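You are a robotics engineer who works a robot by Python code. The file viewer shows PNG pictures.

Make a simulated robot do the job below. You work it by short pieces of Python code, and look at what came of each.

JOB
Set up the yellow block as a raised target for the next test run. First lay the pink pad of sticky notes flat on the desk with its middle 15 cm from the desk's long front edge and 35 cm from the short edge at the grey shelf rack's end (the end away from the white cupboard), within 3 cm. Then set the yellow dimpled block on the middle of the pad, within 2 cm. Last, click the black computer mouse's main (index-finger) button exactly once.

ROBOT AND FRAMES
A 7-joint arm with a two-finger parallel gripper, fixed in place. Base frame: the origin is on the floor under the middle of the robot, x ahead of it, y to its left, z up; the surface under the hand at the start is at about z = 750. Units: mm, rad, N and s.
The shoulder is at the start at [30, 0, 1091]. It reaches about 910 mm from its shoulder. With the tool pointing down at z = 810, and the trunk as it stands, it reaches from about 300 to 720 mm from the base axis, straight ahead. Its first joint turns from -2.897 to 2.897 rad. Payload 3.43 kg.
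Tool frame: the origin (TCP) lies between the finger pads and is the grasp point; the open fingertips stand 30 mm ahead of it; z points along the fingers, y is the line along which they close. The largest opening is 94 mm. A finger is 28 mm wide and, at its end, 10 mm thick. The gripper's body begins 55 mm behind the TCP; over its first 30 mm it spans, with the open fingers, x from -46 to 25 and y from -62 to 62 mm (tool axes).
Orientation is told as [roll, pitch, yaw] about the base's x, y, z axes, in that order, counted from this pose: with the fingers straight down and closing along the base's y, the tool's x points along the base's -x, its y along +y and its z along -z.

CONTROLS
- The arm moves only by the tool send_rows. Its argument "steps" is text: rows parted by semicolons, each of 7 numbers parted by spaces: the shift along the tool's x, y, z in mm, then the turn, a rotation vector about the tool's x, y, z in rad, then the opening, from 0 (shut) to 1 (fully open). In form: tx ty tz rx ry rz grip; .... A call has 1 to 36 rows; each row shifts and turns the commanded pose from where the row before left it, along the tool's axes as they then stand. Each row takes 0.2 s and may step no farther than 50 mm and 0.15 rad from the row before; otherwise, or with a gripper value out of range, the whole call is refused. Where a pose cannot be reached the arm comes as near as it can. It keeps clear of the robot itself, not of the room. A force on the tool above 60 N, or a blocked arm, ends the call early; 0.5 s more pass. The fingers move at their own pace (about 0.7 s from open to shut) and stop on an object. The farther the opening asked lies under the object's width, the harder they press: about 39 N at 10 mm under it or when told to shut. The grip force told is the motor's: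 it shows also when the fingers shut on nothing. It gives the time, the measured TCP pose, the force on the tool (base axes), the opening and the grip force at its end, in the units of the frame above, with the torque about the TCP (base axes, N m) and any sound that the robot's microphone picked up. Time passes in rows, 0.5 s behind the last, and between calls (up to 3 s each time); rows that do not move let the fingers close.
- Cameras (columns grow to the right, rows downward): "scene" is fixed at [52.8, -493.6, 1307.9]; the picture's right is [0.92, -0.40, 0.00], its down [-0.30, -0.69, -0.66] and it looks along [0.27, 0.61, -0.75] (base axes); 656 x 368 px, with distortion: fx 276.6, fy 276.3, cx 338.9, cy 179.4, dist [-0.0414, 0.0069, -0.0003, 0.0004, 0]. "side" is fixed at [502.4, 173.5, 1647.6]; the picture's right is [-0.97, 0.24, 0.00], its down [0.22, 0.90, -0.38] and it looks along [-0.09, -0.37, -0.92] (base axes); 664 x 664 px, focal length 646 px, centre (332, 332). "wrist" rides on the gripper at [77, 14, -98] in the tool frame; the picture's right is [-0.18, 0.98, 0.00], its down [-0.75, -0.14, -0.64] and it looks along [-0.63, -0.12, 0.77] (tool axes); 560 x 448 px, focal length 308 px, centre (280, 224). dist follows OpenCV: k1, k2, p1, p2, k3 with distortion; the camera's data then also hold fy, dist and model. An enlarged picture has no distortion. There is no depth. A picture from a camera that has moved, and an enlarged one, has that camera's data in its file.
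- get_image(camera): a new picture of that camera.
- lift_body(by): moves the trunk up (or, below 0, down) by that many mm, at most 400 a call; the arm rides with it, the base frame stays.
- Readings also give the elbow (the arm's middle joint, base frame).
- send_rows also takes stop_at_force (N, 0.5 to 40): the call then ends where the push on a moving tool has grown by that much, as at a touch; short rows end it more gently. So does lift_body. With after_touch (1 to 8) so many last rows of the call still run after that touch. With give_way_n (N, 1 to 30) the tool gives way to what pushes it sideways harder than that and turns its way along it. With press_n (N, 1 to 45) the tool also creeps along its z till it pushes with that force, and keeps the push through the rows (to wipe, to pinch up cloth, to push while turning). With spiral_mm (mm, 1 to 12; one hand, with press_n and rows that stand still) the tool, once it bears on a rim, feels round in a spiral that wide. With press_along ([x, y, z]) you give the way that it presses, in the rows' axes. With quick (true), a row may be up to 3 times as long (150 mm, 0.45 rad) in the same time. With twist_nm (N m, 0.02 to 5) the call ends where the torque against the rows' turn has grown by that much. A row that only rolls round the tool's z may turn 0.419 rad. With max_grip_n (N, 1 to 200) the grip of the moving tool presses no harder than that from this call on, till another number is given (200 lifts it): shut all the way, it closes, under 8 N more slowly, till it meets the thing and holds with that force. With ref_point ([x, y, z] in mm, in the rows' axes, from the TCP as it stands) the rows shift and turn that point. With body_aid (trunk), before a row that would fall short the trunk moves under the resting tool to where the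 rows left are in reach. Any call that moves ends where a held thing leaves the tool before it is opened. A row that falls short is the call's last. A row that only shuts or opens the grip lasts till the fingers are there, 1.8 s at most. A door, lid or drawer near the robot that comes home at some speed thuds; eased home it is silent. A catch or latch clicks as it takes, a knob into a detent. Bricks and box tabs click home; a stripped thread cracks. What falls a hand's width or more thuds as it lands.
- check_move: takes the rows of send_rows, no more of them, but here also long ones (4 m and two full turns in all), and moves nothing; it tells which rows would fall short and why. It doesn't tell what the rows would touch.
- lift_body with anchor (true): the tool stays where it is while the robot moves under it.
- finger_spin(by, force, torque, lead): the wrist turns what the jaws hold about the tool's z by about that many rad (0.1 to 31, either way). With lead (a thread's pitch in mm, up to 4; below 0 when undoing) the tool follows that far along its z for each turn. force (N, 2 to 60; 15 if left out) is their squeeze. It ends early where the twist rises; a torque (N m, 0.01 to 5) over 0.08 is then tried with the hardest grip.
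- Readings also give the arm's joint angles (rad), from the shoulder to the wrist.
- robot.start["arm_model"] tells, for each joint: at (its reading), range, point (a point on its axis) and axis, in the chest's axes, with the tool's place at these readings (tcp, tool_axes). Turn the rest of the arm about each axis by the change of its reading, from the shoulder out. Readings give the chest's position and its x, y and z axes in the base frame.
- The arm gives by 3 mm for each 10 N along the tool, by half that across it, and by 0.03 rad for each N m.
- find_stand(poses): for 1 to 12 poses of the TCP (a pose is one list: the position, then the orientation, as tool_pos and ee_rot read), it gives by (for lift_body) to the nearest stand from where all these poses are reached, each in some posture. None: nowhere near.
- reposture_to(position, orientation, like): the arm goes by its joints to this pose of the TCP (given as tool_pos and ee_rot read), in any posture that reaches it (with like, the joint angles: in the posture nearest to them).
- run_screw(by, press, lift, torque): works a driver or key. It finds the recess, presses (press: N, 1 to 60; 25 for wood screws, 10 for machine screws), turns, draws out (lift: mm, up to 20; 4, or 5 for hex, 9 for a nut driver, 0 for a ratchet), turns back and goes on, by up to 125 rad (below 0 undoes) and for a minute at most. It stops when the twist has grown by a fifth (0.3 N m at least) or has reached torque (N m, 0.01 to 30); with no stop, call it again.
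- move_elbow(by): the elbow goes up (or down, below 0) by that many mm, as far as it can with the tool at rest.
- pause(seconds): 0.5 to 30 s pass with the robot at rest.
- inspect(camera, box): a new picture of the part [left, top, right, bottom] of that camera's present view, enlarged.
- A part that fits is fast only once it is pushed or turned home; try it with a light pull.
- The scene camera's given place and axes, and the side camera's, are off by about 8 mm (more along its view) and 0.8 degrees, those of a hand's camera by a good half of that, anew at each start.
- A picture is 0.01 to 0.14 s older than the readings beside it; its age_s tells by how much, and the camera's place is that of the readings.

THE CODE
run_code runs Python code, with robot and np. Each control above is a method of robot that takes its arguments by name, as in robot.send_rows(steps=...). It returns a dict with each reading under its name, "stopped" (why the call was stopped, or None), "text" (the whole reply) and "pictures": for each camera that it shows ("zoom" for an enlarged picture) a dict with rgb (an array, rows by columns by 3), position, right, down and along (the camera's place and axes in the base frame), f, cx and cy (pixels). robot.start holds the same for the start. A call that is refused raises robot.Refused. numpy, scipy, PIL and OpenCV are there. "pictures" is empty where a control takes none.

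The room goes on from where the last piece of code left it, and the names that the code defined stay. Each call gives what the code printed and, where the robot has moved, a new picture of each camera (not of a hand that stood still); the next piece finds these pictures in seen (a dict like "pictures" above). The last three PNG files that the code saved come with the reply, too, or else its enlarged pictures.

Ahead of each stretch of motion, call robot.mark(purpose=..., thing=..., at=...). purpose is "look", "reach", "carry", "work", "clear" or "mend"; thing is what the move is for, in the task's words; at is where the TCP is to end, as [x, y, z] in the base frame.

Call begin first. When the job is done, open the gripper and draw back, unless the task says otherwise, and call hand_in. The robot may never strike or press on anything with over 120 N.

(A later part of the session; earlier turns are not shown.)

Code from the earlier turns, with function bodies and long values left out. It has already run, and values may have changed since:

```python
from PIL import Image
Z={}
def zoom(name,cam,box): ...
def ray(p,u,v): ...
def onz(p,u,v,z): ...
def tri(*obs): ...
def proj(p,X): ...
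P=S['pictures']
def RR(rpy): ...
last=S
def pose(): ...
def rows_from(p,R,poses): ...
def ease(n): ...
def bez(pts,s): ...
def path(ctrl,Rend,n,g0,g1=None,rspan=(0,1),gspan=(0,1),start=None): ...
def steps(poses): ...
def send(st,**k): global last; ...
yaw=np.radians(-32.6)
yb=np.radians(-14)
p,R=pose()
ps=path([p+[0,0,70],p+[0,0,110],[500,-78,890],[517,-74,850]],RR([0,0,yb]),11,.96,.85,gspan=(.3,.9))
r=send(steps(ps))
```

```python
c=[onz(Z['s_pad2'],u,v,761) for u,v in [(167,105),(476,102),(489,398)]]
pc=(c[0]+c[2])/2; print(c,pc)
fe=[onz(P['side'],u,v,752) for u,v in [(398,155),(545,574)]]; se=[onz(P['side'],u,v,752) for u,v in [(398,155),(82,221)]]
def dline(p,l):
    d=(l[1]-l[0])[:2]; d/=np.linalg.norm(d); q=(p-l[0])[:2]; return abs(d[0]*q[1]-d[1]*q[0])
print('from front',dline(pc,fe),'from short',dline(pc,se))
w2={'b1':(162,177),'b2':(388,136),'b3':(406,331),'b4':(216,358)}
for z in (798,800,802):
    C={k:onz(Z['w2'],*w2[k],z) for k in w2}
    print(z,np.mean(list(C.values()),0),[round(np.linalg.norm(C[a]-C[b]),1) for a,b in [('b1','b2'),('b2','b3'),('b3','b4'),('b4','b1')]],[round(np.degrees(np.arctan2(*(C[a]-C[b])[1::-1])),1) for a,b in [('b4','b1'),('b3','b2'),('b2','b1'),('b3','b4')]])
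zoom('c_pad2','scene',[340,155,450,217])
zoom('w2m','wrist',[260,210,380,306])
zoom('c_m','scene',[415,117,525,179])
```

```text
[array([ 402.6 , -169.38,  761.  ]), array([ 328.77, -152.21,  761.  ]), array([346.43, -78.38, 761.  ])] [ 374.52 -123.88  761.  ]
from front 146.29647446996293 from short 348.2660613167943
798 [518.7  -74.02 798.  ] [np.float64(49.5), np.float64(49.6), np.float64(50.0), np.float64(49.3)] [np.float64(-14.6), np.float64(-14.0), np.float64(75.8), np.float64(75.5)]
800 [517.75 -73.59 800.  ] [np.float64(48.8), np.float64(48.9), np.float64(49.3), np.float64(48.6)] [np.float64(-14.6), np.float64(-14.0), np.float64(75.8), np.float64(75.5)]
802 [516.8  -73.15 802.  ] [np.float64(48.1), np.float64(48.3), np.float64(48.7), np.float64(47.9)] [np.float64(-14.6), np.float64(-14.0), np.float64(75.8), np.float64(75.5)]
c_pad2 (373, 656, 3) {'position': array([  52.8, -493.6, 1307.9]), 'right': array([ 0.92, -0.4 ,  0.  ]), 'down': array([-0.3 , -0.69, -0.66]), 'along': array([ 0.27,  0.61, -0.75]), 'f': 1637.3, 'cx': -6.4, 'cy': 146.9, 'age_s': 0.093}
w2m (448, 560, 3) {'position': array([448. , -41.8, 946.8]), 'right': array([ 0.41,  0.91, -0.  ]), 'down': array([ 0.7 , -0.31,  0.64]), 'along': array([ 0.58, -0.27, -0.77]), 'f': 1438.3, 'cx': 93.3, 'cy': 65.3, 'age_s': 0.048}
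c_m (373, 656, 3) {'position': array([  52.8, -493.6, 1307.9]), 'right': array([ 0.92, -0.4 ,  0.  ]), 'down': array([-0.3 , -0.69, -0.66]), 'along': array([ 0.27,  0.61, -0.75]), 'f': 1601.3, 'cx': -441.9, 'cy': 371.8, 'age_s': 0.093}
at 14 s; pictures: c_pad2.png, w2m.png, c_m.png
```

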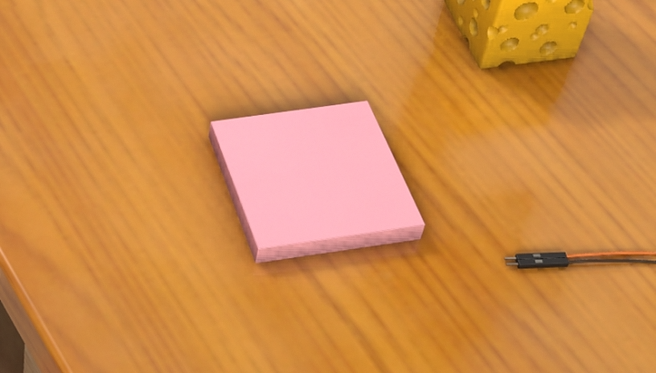

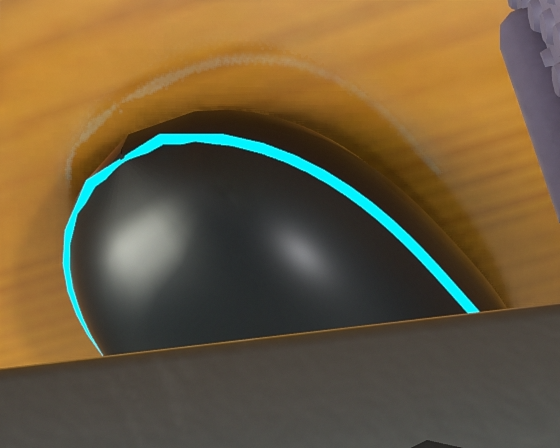

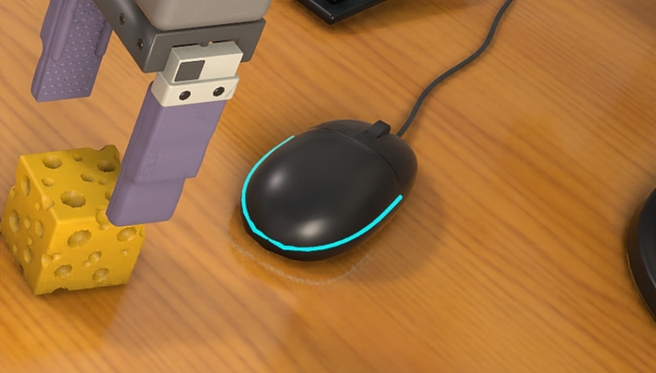

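```python
robot.mark(purpose='reach',thing='yellow dimpled block',at=[517.5,-73.5,795])
r=send(steps(path([[518.3,-73.5,795.5]],RR([0,0,yb]),5,.85,.8)))
r=send('0 0 0 0 0 0 0.42; 0 0 0 0 0 0 0.42',max_grip_n=18)
```

```text
t: 16.2
tool_pos: [517.5, -75.1, 793.2]
ee_rot: [-0.001, -0.003, -0.244]
wrist_force: [0.0, -0.1, -0.3]
ft_torque: [0.02, 0.01, -0.02]
grip_width: 74.1
finger_force: 0.1
joint angles: [0.126, 0.911, -0.035, 1.778, 0.065, 0.449, 0.037]
elbow: [337.5, -39.3, 1285.1]
joints allow a turn about the tool's z of: [3.84, -4.014]
trunk travel left (down, up): [-100.0, 490.0]
chest position: [-0.2, -0.6, 1091.9]
chest axes: [[1.0, 0.0, -0.0002], [0.0, 1.0, 0.0001], [0.0002, -0.0001, 1.0]]
t: 17.9
tool_pos: [517.3, -74.8, 793.1]
ee_rot: [-0.001, -0.003, -0.244]
wrist_force: [-0.3, 0.9, 2.0]
mean force: [-0.05, 0.09, 0.3]
ft_torque: [0.0, -0.01, 0.0]
grip_width: 53.6
finger_force: 19.1
joint angles: [0.126, 0.911, -0.035, 1.778, 0.065, 0.45, 0.038]
elbow: [337.5, -39.3, 1285.1]
joints allow a turn about the tool's z of: [3.84, -4.014]
trunk travel left (down, up): [-100.0, 490.0]
chest position: [-0.2, -0.5, 1091.9]
chest axes: [[1.0, 0.0, -0.0002], [0.0, 1.0, 0.0], [0.0002, 0.0, 1.0]]
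at 18 s; pictures: scene, wrist, side
```

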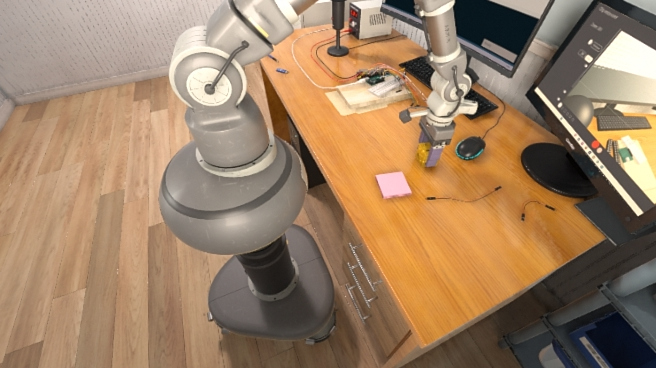

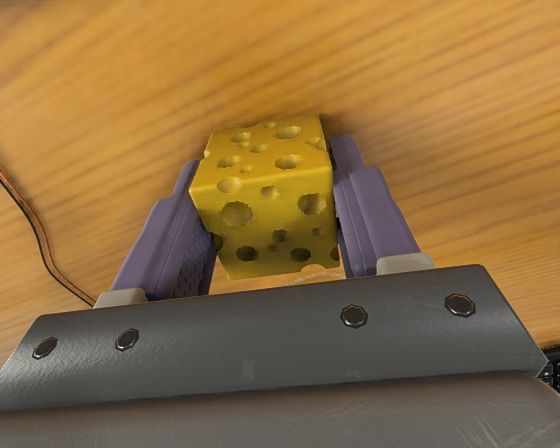

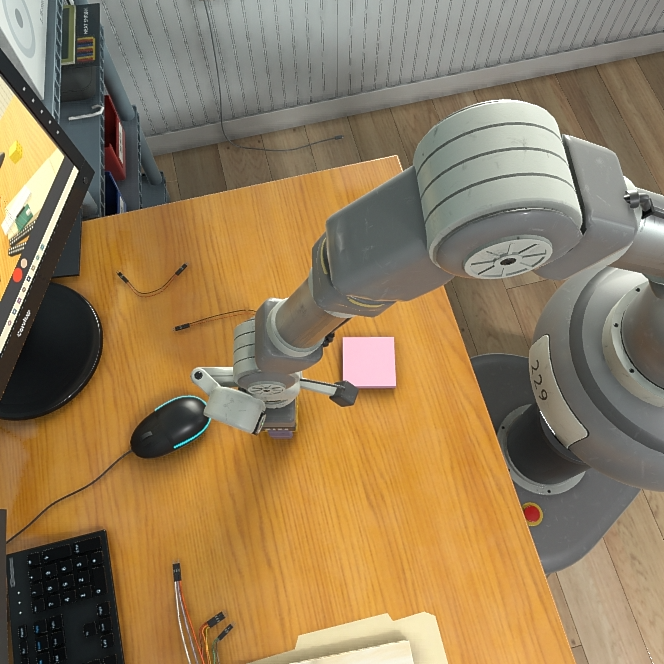

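```python
W3=r['pictures']
robot.mark(purpose='carry',thing='yellow dimpled block',at=[374.5,-119.5,802.5])
p,R=pose()
ps=path([p+[0,0,60],[377,-119,865],[377,-119,815]],RR([0,0,yb]),10,.42)
r=send(steps(ps))
W4=r['pictures']
zoom('w4','wrist',[130,50,430,290])
```

```text
t: 20.4
tool_pos: [375.6, -116.4, 814.7]
ee_rot: [-0.001, -0.003, -0.244]
wrist_force: [0.5, -0.3, -1.6]
ft_torque: [0.0, 0.0, 0.02]
grip_width: 53.6
finger_force: 18.6
joint angles: [0.319, 0.709, -0.009, 2.25, 0.035, 0.182, -0.117]
elbow: [282.4, -83.8, 1344.9]
joints allow a turn about the tool's z of: [4.189, -4.014]
trunk travel left (down, up): [-100.0, 490.0]
chest position: [-0.1, -0.5, 1091.9]
chest axes: [[1.0, 0.0, -0.0002], [0.0, 1.0, 0.0], [0.0002, 0.0, 1.0]]
w4 (448, 560, 3) {'position': array([304.5, -85.6, 911.1]), 'right': array([0.42, 0.91, 0.  ]), 'down': array([ 0.7 , -0.32,  0.64]), 'along': array([ 0.59, -0.27, -0.76]), 'f': 575.3, 'cx': 280.0, 'cy': 324.8, 'age_s': 0.042}
at 20 s; pictures: scene, wrist, side, w4.png
```

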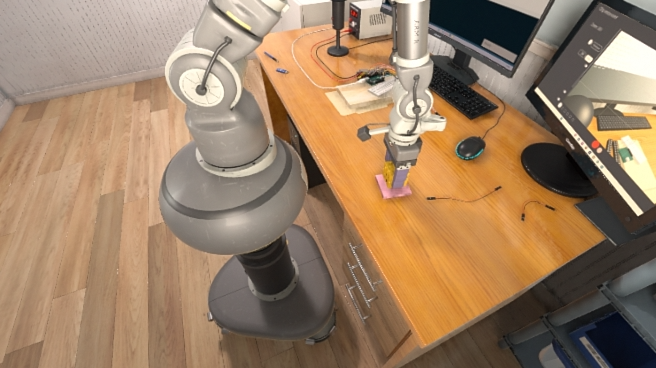

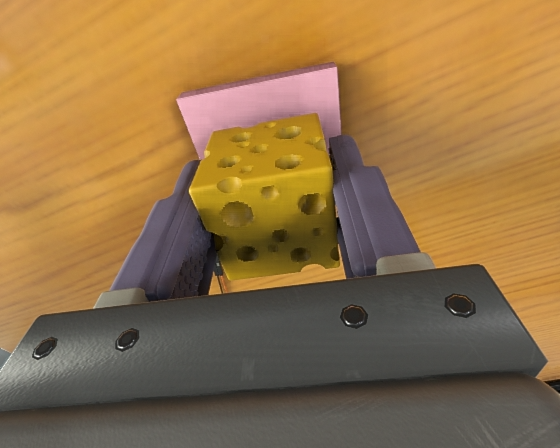

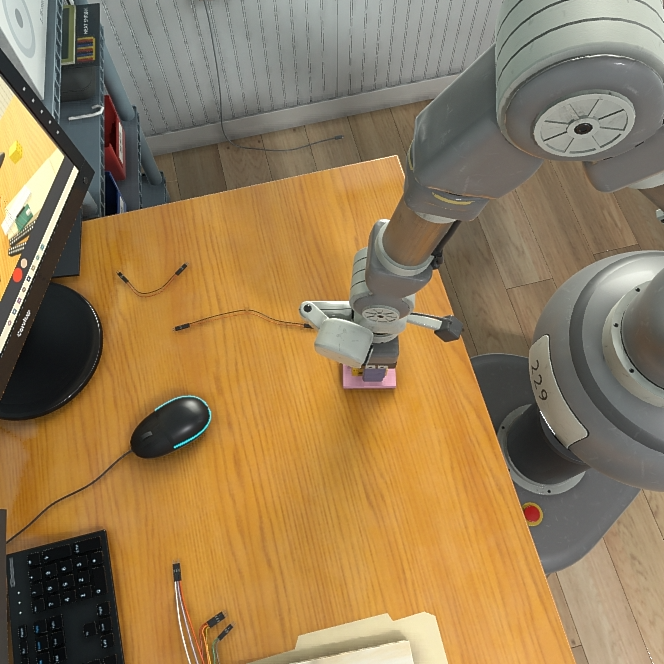

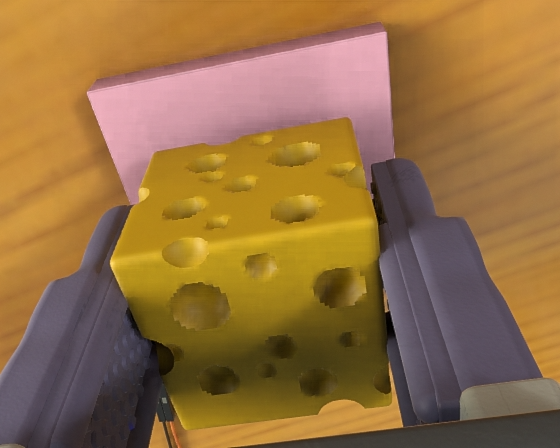

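```python
a,b=onz(Z['w4'],88,93,761),onz(Z['w4'],386,32,761)
d=(b-a)/np.linalg.norm(b-a); pcen=(a+b)/2+38*np.array([d[1],-d[0],0]); print(np.linalg.norm(b-a),pcen)
C=[onz(Z['w4'],u,v,800+21.6) for u,v in [(111,262),(377,217),(392,406),(182,430)]]
bc=np.mean(C,0); print(bc)
p,R=pose()
off=np.clip(pcen-bc,-5,5); off[2]=0; print(off)
ps=[(p+off*f+[0,0,-h],R,.42) for f,h in [(.5,3.5),(.9,7.5),(1,10),(1,11.5),(1,12.5),(1,13.3),(1,14)]]
r=send(steps(ps),stop_at_force=2.5)
p_=zoom('s_mouse2','side',[120,385,210,475])
g=(255*(p_['rgb']/255.)**0.5).astype(np.uint8); Image.fromarray(g).save('s_mouse2.png')
p_=zoom('c_mouse2','scene',[435,125,515,170])
g=(255*(p_['rgb']/255.)**0.5).astype(np.uint8); Image.fromarray(g).save('c_mouse2.png')
zoom('c_mon','scene',[370,0,656,240])
```

```text
75.54557320935305 [ 374.95 -122.69  761.  ]
[ 375.88 -121.41  821.6 ]
[-0.93 -1.28  0.  ]
t: 22.4
tool_pos: [374.9, -117.6, 802.5]
ee_rot: [-0.001, -0.003, -0.244]
wrist_force: [0.3, -0.4, 1.1]
ft_torque: [0.01, 0.01, -0.01]
grip_width: 53.6
finger_force: 19.6
joint angles: [0.321, 0.742, -0.007, 2.241, 0.035, 0.157, -0.117]
elbow: [289.2, -86.2, 1330.9]
joints allow a turn about the tool's z of: [4.189, -4.014]
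trunk travel left (down, up): [-100.0, 490.0]
chest position: [-0.2, -0.6, 1091.9]
chest axes: [[1.0, 0.0, -0.0002], [0.0, 1.0, 0.0001], [0.0002, -0.0001, 1.0]]
stopped in row 7: the force on the tool changed by as much as was asked; the commanded pose now lies on the row's line, as far along as the tool got
s_mouse2 (664, 664, 3) {'position': array([ 502.4,  173.5, 1647.6]), 'right': array([-0.97,  0.24,  0.  ]), 'down': array([ 0.22,  0.9 , -0.38]), 'along': array([-0.09, -0.37, -0.92]), 'f': 4763.6, 'cx': 1564.1, 'cy': -391.0, 'age_s': 0.092}
c_mouse2 (373, 656, 3) {'position': array([  52.8, -493.6, 1307.9]), 'right': array([ 0.92, -0.4 ,  0.  ]), 'down': array([-0.3 , -0.69, -0.66]), 'along': array([ 0.27,  0.61, -0.75]), 'f': 2196.0, 'cx': -766.2, 'cy': 443.4, 'age_s': 0.069}
c_mon (373, 656, 3) {'position': array([  52.8, -493.6, 1307.9]), 'right': array([ 0.92, -0.4 ,  0.  ]), 'down': array([-0.3 , -0.69, -0.66]), 'along': array([ 0.27,  0.61, -0.75]), 'f': 407.6, 'cx': 121.1, 'cy': 279.1, 'age_s': 0.069}
at 22 s; pictures: scene, wrist, side, s_mouse2.png, c_mouse2.png, c_mon.png
```

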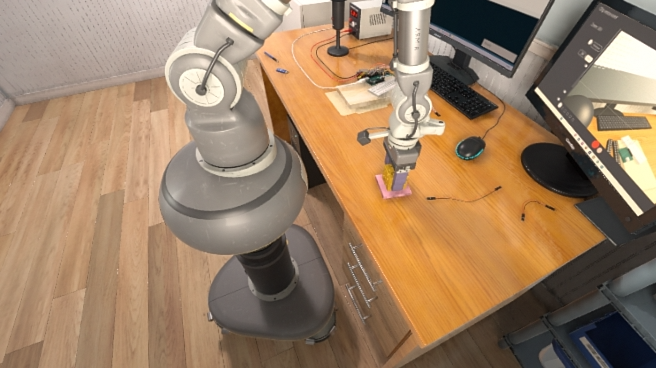

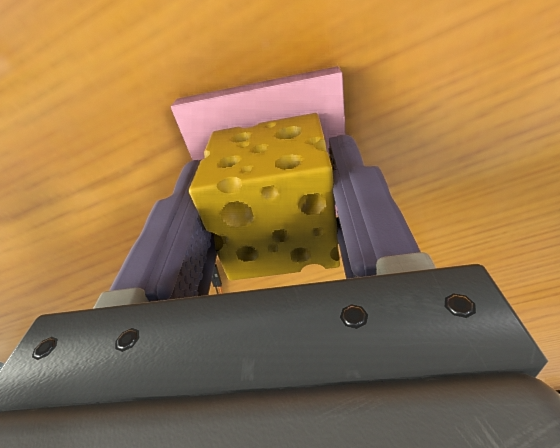

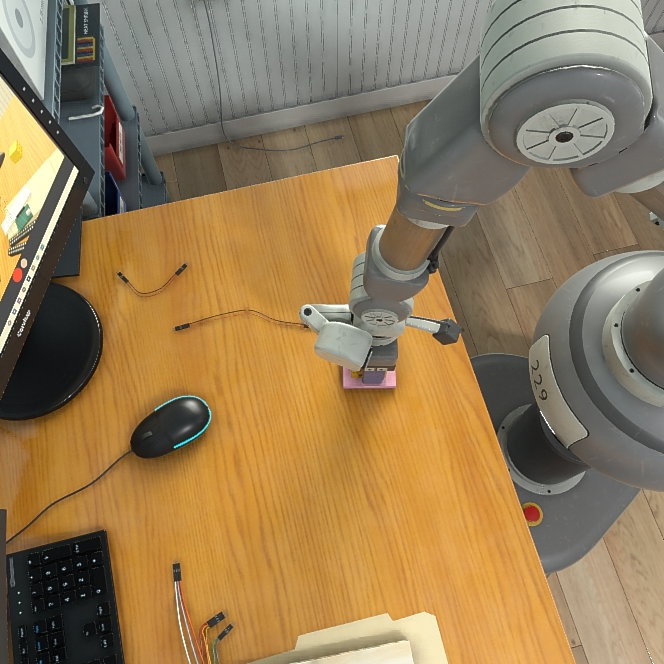

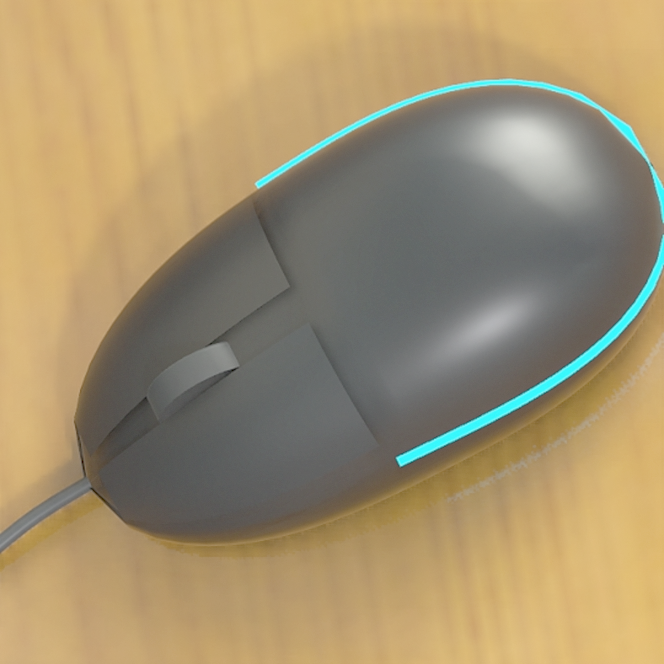

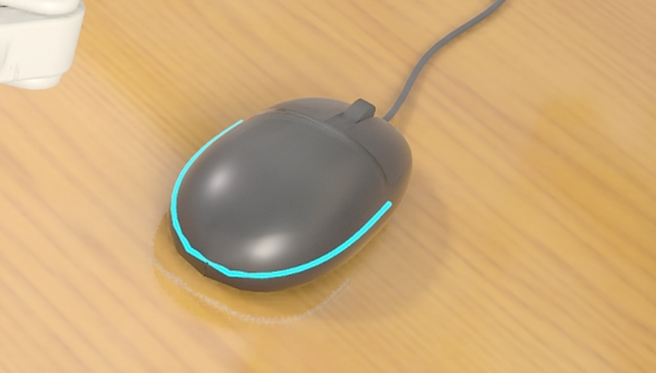

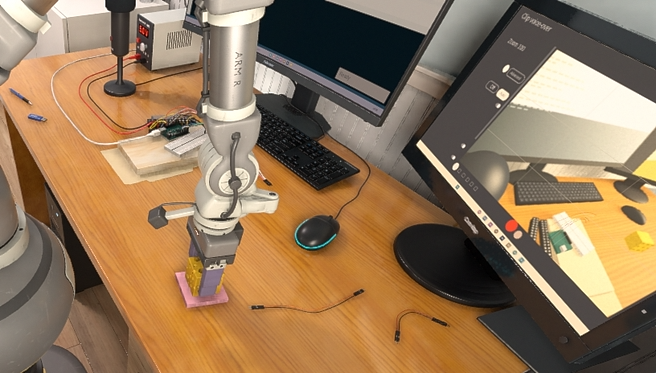

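```python
N=last['pictures']
p,R=pose()
k,e=tri((N['side'],306,308),(Z['c_mon'],272,196)); print('knob',k,e,R.T@(k-p))
print('mon BR',tri((N['side'],94,172),(N['scene'],632,238)))
print('mon red dot',tri((N['side'],18,275),(Z['c_mon'],511,226)))
print('mon logo',tri((N['side'],24,326),(Z['c_mon'],471,225)))
for z in (850,870,890): print('mon BL',onz(Z['c_mon'],402,152,z),'mon2 BR',onz(Z['c_mon'],380,127,z))
print('cable',tri((Z['s_mouse2'],88,484),(Z['c_mouse2'],386,121)))
print('mL',tri((Z['s_mouse2'],399,462),(Z['c_mouse2'],242,121)))
print('mR',tri((Z['s_mouse2'],257,185),(Z['c_mouse2'],390,203)))
print('rear',tri((Z['s_mouse2'],650,163),(Z['c_mouse2'],208,262)),tri((Z['s_mouse2'],650,163),(Z['w2m'],122,159)))
print('wheel',tri((Z['s_mouse2'],200,361),(Z['c_mouse2'],362,104)))
for z in (780,785):
    print(z,[onz(Z['s_mouse2'],u,v,z)[:2] for u,v in [(290,287),(309,322),(200,361),(240,440)]])
```

```text
Traceback (most recent call last):
  File "code16", line 4, in <module>
    k,e=tri((N['side'],306,308),(Z['c_mon'],272,196)); print('knob',k,e,R.T@(k-p))
             ~^^^^^^^^
KeyError: 'side'
at 22 s; pictures: none, as the robot has not moved
```

```python
N={c:robot.get_image(camera=c)['pictures'][c] for c in ('side','scene')}
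p,R=pose()
k,e=tri((N['side'],306,308),(Z['c_mon'],272,196)); print('knob',k,e,R.T@(k-p))
print('mon BR',tri((N['side'],94,172),(N['scene'],632,238)))
print('mon red dot',tri((N['side'],18,275),(Z['c_mon'],511,226)))
print('mon logo',tri((N['side'],24,326),(Z['c_mon'],471,225)))
for z in (850,870,890): print('mon BL',onz(Z['c_mon'],402,152,z),'mon2 BR',onz(Z['c_mon'],380,127,z))
print('cable',tri((Z['s_mouse2'],88,484),(Z['c_mouse2'],386,121)))
print('mL',tri((Z['s_mouse2'],399,462),(Z['c_mouse2'],242,121)))
print('mR',tri((Z['s_mouse2'],257,185),(Z['c_mouse2'],390,203)))
print('rear',tri((Z['s_mouse2'],650,163),(Z['c_mouse2'],208,262)),tri((Z['s_mouse2'],650,163),(Z['w2m'],122,159)))
print('wheel',tri((Z['s_mouse2'],200,361),(Z['c_mouse2'],362,104)))
for z in (780,785):
    print(z,[onz(Z['s_mouse2'],u,v,z)[:2] for u,v in [(290,287),(309,322),(200,361),(240,440)]])
```

```text
knob [ 452.87 -141.81  944.71] [5.12 5.12] [ -81.94   -4.8  -141.96]
mon BR (array([ 709.7 , -491.4 ,  827.83]), array([5.91, 5.91]))
mon red dot (array([ 806.07, -299.82,  891.1 ]), array([6.11, 6.11]))
mon logo (array([ 821.53, -249.37,  847.14]), array([4.61, 4.61]))
mon BL [890.61 -34.59 850.  ] mon2 BR [930.31  60.87 850.  ]
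mon BL [854.02 -54.64 870.  ] mon2 BR [891.98  36.66 870.  ]
mon BL [817.43 -74.68 890.  ] mon2 BR [853.65  12.44 890.  ]
cable (array([725.47, -74.29, 756.48]), array([2.45, 2.45]))
mL (array([664.85, -60.75, 766.63]), array([4.09, 4.09]))
mR (array([ 683.02, -119.35,  767.12]), array([4.48, 4.48]))
rear (array([ 611.34, -109.86,  756.47]), array([3.95, 3.95])) (array([ 614.1 , -112.17,  758.36]), array([0.08, 0.08]))
wheel (array([694.71, -83.62, 782.45]), array([4.22, 4.22]))
780 [array([680.42, -97.45]), array([677.91, -90.  ]), array([698.52, -87.46]), array([693.31, -71.01])]
785 [array([679.39, -95.88]), array([676.9 , -88.49]), array([697.39, -85.96]), array([692.21, -69.61])]
at 22 s; pictures: none, as the robot has not moved
```

```python
ym=np.radians(17.3); mf=np.array([np.cos(ym),np.sin(ym),0]); ml=np.array([-np.sin(ym),np.cos(ym),0])
hinge=np.array([678.8,-88.5,0])
Rm=RR([0,-.18,ym])
edge=hinge+19*mf+18*ml+[0,0,806]
hov=edge-Rm@[14,0,30]; print(hov)
p,R=pose()
ps=path([p+[0,0,90],p+[0,0,140],hov+[-40,0,70],hov],Rm,15,.8,0,rspan=(.2,.9),gspan=(.3,.75))
print(np.array([list(a[0])+[a[2]] for a in ps]))
ck=robot.check_move(steps=steps(ps+[(hov-[0,0,40],Rm,0)]))['text']; print(ck)
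if 'every row' in ck:
    robot.mark(purpose='clear',thing='yellow dimpled block',at=[float(v) for v in p])
    r=send('0 0 0 0 0 0 0.8')
    robot.mark(purpose='reach',thing="black computer mouse's main button",at=[float(v) for v in hov])
    r=send(steps(ps))
    def gz(n,c,b):
        q=zoom(n,c,b); Image.fromarray((255*(q['rgb']/255.)**0.55).astype(np.uint8)).save(n+'.png')
    gz('w5','wrist',[150,40,400,240]); gz('s5','side',[100,370,230,500]); gz('c5','scene',[430,105,540,167])
```

```text
[699.61 -63.17 838.02]
[[ 374.9  -117.6   807.04    0.8 ]
 [ 375.05 -117.57  820.45    0.8 ]
 [ 376.72 -117.25  842.08    0.8 ]
 [ 385.72 -115.55  869.45    0.8 ]
 [ 411.03 -110.8   892.63    0.8 ]
 [ 448.22 -103.92  904.01    0.72]
 [ 489.86  -96.32  906.85    0.54]
 [ 532.49  -88.69  904.15    0.35]
 [ 573.8   -81.48  897.56    0.17]
 [ 611.77  -75.08  888.11    0.  ]
 [ 644.53  -69.85  876.64    0.  ]
 [ 670.41  -66.09  864.03    0.  ]
 [ 688.03  -63.95  851.61    0.  ]
 [ 697.14  -63.23  841.83    0.  ]
 [ 699.61  -63.17  838.02    0.  ]]
every row is in reach
t: 23.1
tool_pos: [375.0, -117.5, 802.1]
ee_rot: [-0.001, -0.003, -0.244]
wrist_force: [0.2, -0.4, -0.2]
mean force: [0.11, -0.6, 0.65]
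ft_torque: [-0.02, 0.04, -0.01]
grip_width: 75.7
finger_force: 0.1
joint angles: [0.321, 0.742, -0.007, 2.239, 0.035, 0.157, -0.117]
elbow: [286.7, -87.4, 1336.2]
joints allow a turn about the tool's z of: [4.189, -4.014]
trunk travel left (down, up): [-100.0, 490.0]
chest position: [-0.2, -0.6, 1091.8]
chest axes: [[1.0, 0.0, -0.0002], [0.0, 1.0, 0.0001], [0.0002, -0.0001, 1.0]]
t: 26.7
tool_pos: [700.8, -64.6, 837.1]
ee_rot: [0.0, -0.176, 0.302]
wrist_force: [0.4, 0.6, -0.7]
ft_torque: [-0.01, -0.04, 0.02]
grip_width: 27.4
finger_force: 0.4
joint angles: [0.187, 1.148, 0.145, 1.059, -0.08, 0.778, -0.386]
elbow: [370.9, -59.5, 1207.0]
joints allow a turn about the tool's z of: [3.84, -2.967]
trunk travel left (down, up): [-100.0, 490.0]
chest position: [0.0, -0.5, 1091.9]
chest axes: [[1.0, 0.0, -0.0004], [0.0, 1.0, 0.0], [0.0004, 0.0, 1.0]]
w5 (448, 560, 3) {'position': array([608.3, -78. , 919.1]), 'right': array([-0.12,  0.99,  0.03]), 'down': array([0.64, 0.05, 0.76]), 'along': array([ 0.76,  0.11, -0.64]), 'f': 690.4, 'cx': 291.2, 'cy': 412.2, 'age_s': 0.02}
s5 (664, 664, 3) {'position': array([ 502.4,  173.5, 1647.6]), 'right': array([-0.97,  0.24,  0.  ]), 'down': array([ 0.22,  0.9 , -0.38]), 'along': array([-0.09, -0.37, -0.92]), 'f': 3297.9, 'cx': 1185.0, 'cy': -194.1, 'age_s': 0.067}
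c5 (373, 656, 3) {'position': array([  52.8, -493.6, 1307.9]), 'right': array([ 0.92, -0.4 ,  0.  ]), 'down': array([-0.3 , -0.69, -0.66]), 'along': array([ 0.27,  0.61, -0.75]), 'f': 1590.1, 'cx': -526.3, 'cy': 441.0, 'age_s': 0.095}
at 27 s; pictures: scene, wrist, side, w5.png, s5.png, c5.png
```

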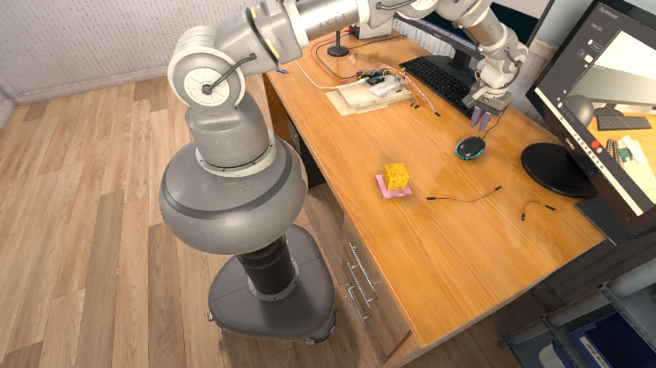

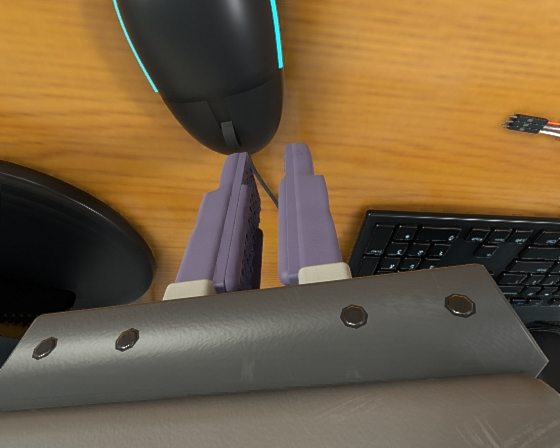

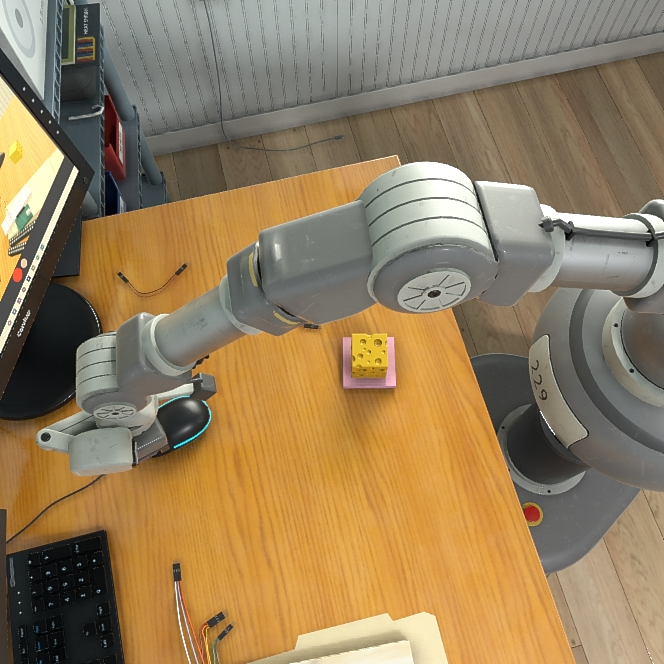

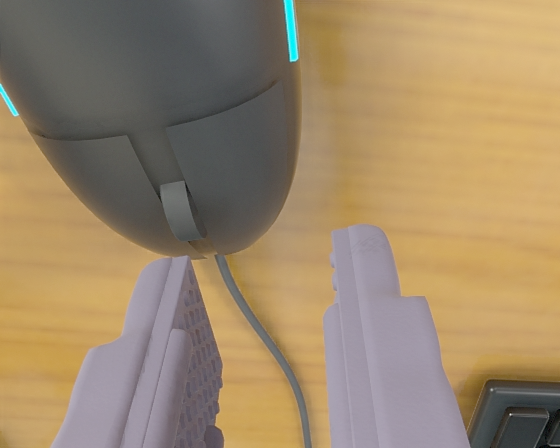

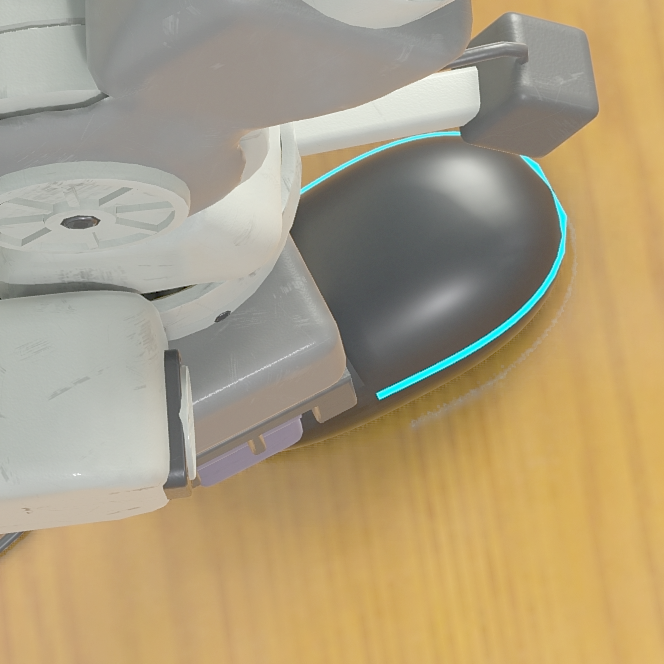

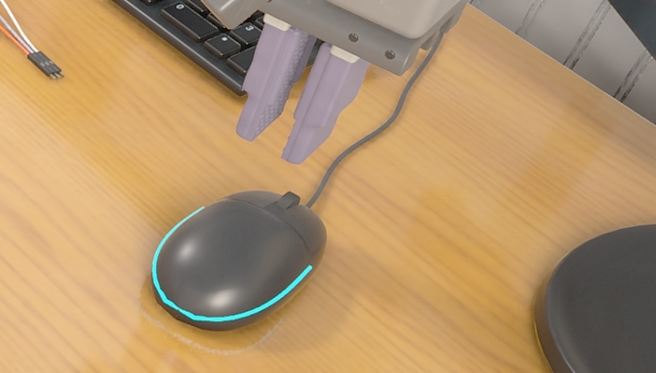

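```python
g=robot.get_image(camera='wrist'); print(g['text'])
M={}
for n,w,s in [('hingeR',(127,135),(290,287)),('hingeL',(166,127),(309,322)),('mL',(294,61),(399,462)),('mR',(16,116),(257,185)),('btnL_out',(282,80),(378,444))]:
    X,e=tri((Z['w5'],*w),(Z['s_mouse2'],*s)); M[n]=onz(Z['w5'],*w,X[2]); print(n,X,e,M[n])
print('mL',tri((Z['w5'],294,61),(Z['c5'],204,208)),'mR',tri((Z['w5'],16,116),(Z['c5'],310,267)))
p,R=pose()
print('tip rear edge',p+R@[14,0,30])
print('tips seen',onz(Z['w5'],170,258,806),onz(Z['w5'],362,225,806), tri((Z['w5'],170,258),(Z['c5'],286,160)),tri((Z['w5'],362,225),(Z['c5'],241,137)))
gz('w6','wrist',[150,40,400,240])
```

```text
taken
hingeR [679.58 -96.55 787.66] [1.56 1.56] [680.5  -97.96 787.66]
hingeL [677.29 -89.12 787.2 ] [1.45 1.45] [678.29 -90.31 787.2 ]
mL [669.18 -64.18 768.58] [1.77 1.77] [670.82 -65.05 768.58]
mR [ 684.83 -121.24  775.71] [1.34 1.34] [ 685.17 -122.63  775.71]
btnL_out [671.07 -66.76 774.44] [1.49 1.49] [672.43 -67.56 774.44]
mL (array([667.89, -60.92, 764.8 ]), array([5.72, 5.72])) mR (array([ 681.69, -120.46,  770.69]), array([6.13, 6.13]))
tip rear edge [692.66 -67.14 805.11]
tips seen [695.65 -88.27 806.  ] [684.32 -51.47 806.  ] (array([680.16, -84.19, 814.09]), array([7.88, 7.88])) (array([687.78, -47.08, 795.76]), array([3.66, 3.66]))
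w6 (448, 560, 3) {'position': array([608.1, -77.7, 918.9]), 'right': array([-0.12,  0.99,  0.03]), 'down': array([0.64, 0.05, 0.76]), 'along': array([ 0.76,  0.11, -0.65]), 'f': 690.4, 'cx': 291.2, 'cy': 412.2, 'age_s': 0.025}
at 28 s; pictures: w6.png
```

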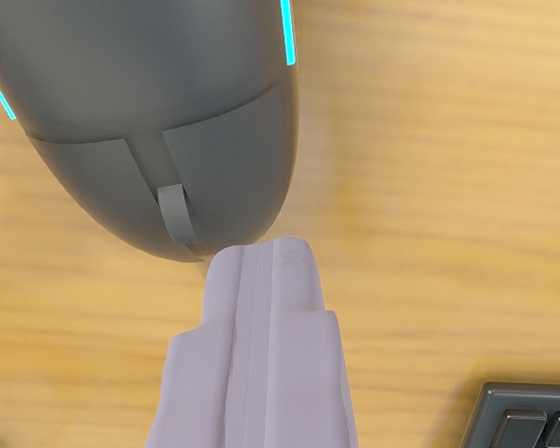

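```python
p,R=pose()
robot.mark(purpose='work',thing="black computer mouse's main button",at=[float(v) for v in p+3*mf+[0,0,-28]])
mv=[np.array([0,0,-4.5])+1*mf]*3+[np.array([0,0,-3.]),np.array([0,0,-2.])]+[np.array([0,0,-1.])]*19+[np.array([0,0,6.]),np.array([0,0,12.]),np.array([0,0,12.])]
st='; '.join('%.2f %.2f %.2f 0 0 0 0'%tuple(R.T@m) for m in mv)
r=send(st,stop_at_force=3,after_touch=3)
```

```text
t: 33.4
tool_pos: [702.7, -62.8, 839.8]
ee_rot: [0.002, -0.174, 0.302]
wrist_force: [0.1, -0.6, -0.4]
ft_torque: [-0.03, 0.02, 0.01]
grip_width: 0.0
finger_force: 3.9
joint angles: [0.185, 1.154, 0.145, 1.04, -0.079, 0.794, -0.387]
elbow: [376.8, -58.7, 1202.4]
joints allow a turn about the tool's z of: [3.84, -2.967]
a touch in row 20; it went on from row 25
trunk travel left (down, up): [-100.0, 490.0]
chest position: [0.0, -0.5, 1091.9]
chest axes: [[1.0, 0.0, -0.0003], [0.0, 1.0, 0.0], [0.0003, 0.0, 1.0]]
heard: click
at 33 s; pictures: scene, wrist, side
```

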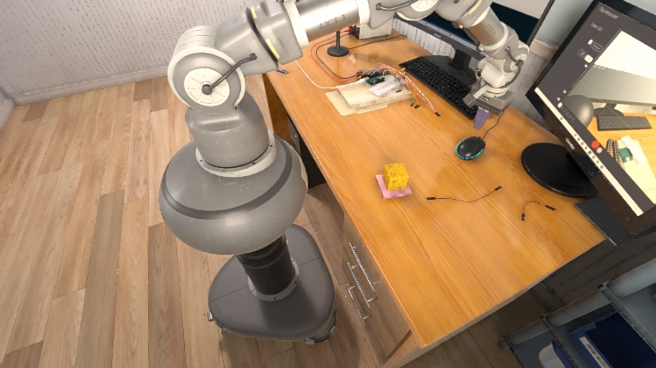

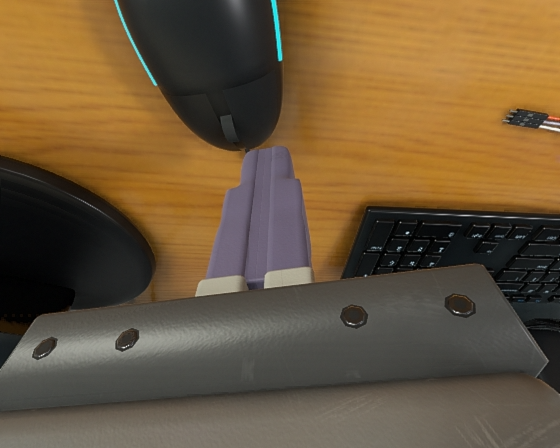

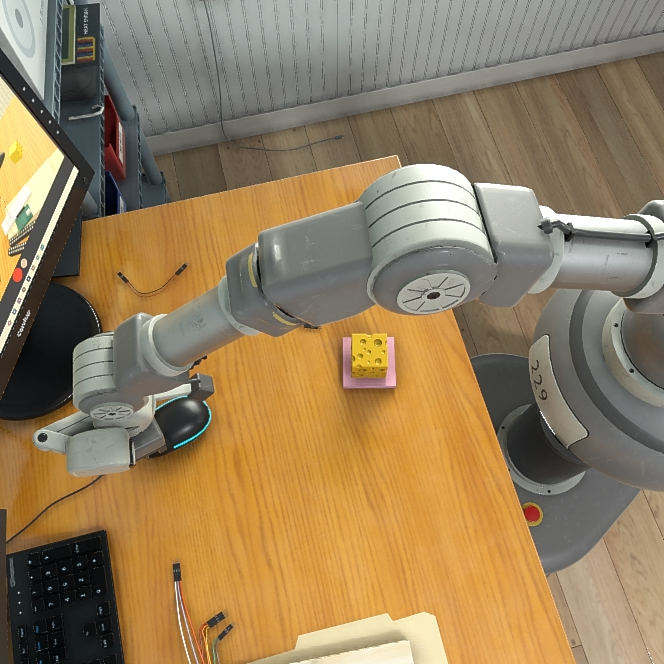

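```python
robot.mark(purpose='clear',thing='black computer mouse',at=[590,-75,960])
p,R=pose()
r=send(steps(path([p+[-10,0,80],[590,-75,960]],Rm,9,0,1,gspan=(.05,.5))),max_grip_n=200)
zoom('f1','side',[315,305,425,415]); zoom('f2','scene',[340,150,450,212]); zoom('f3','side',[115,370,225,480])
```

```text
t: 35.7
tool_pos: [588.7, -76.1, 959.1]
ee_rot: [-0.003, -0.184, 0.301]
wrist_force: [0.4, 0.0, -0.4]
ft_torque: [0.02, -0.01, 0.03]
grip_width: 94.0
finger_force: 0.1
joint angles: [0.291, 0.667, 0.178, 1.635, -0.047, 0.681, -0.428]
elbow: [273.0, -63.7, 1351.9]
joints allow a turn about the tool's z of: [4.189, -3.316]
trunk travel left (down, up): [-100.0, 490.0]
chest position: [-0.1, -0.6, 1091.8]
chest axes: [[1.0, 0.0, -0.0002], [0.0, 1.0, 0.0001], [0.0002, -0.0001, 1.0]]
f1 (664, 664, 3) {'position': array([ 502.4,  173.5, 1647.6]), 'right': array([-0.97,  0.24,  0.  ]), 'down': array([ 0.22,  0.9 , -0.38]), 'along': array([-0.09, -0.37, -0.92]), 'f': 3897.5, 'cx': 102.6, 'cy': 163.0, 'age_s': 0.096}
f2 (373, 656, 3) {'position': array([  52.8, -493.6, 1307.9]), 'right': array([ 0.92, -0.4 ,  0.  ]), 'down': array([-0.3 , -0.69, -0.66]), 'along': array([ 0.27,  0.61, -0.75]), 'f': 1637.3, 'cx': -6.4, 'cy': 176.7, 'age_s': 0.074}
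f3 (664, 664, 3) {'position': array([ 502.4,  173.5, 1647.6]), 'right': array([-0.97,  0.24,  0.  ]), 'down': array([ 0.22,  0.9 , -0.38]), 'along': array([-0.09, -0.37, -0.92]), 'f': 3897.5, 'cx': 1309.9, 'cy': -229.4, 'age_s': 0.096}
at 36 s; pictures: scene, wrist, side, f1.png, f2.png, f3.png
```

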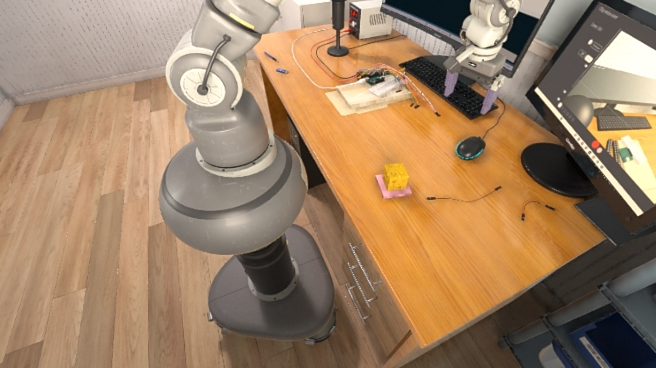

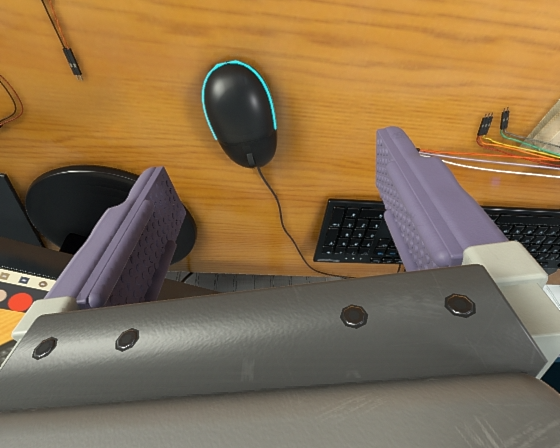

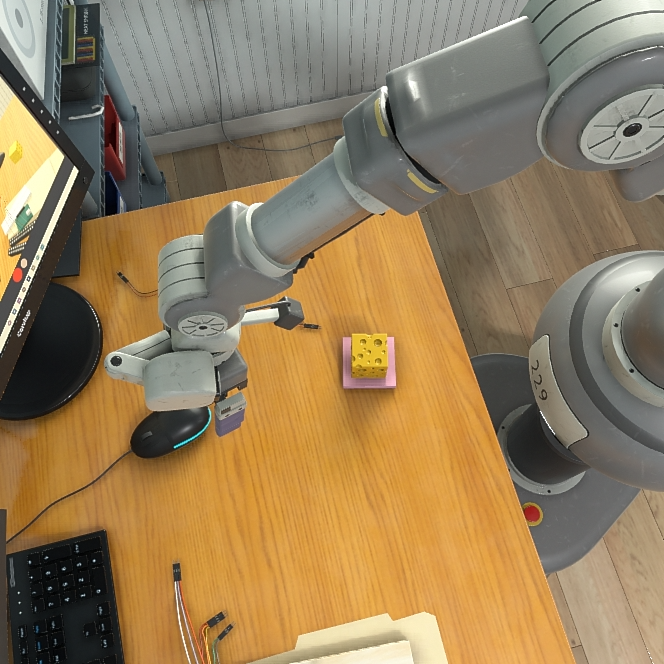

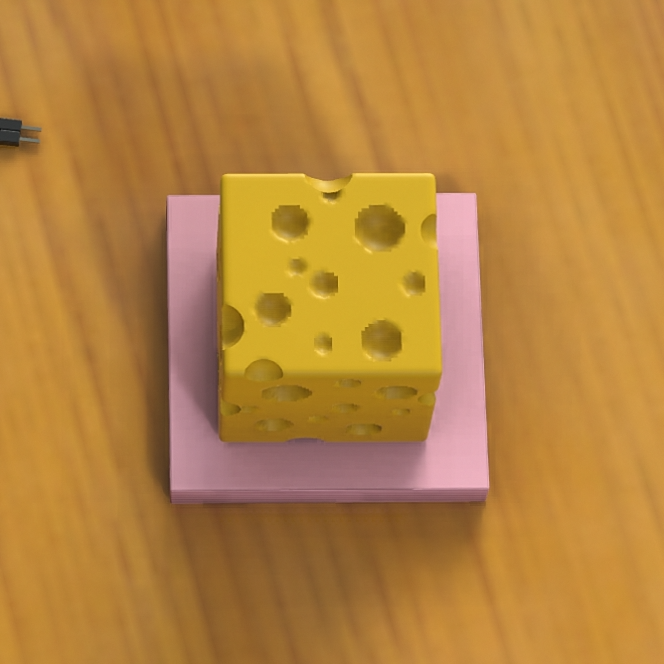

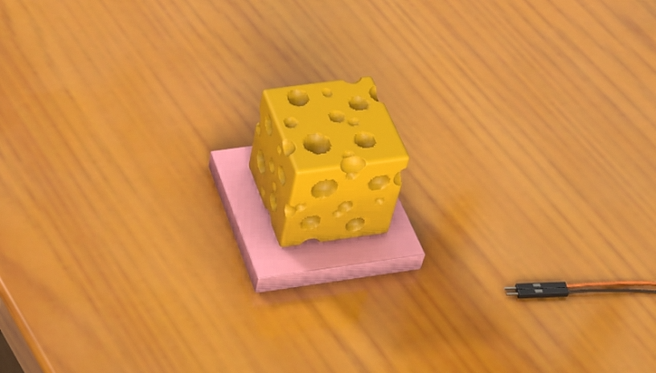

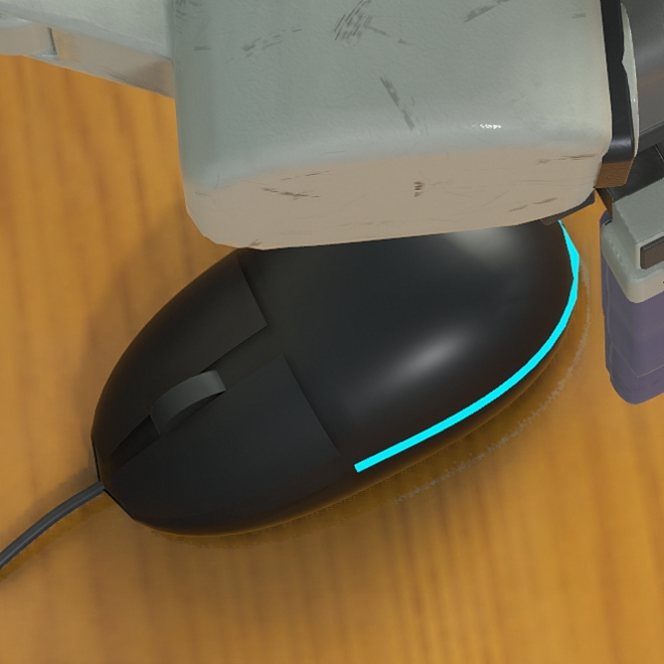

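```python
pc=np.mean([onz(Z['f1'],u,v,761) for u,v in [(167,195),(476,193),(489,488),(171,490)]],0)
bc=np.mean([onz(Z['f1'],u,v,811) for u,v in [(222,174),(435,173),(442,375),(224,376)]],0)
print(dline(pc,fe),dline(pc,se),np.linalg.norm((bc-pc)[:2]))
```

```text
146.21896083757193 348.1188884170521 2.499696952375364
at 36 s; pictures: none, as the robot has not moved
```

Request:
hand_in()

```text
Handed in.
```

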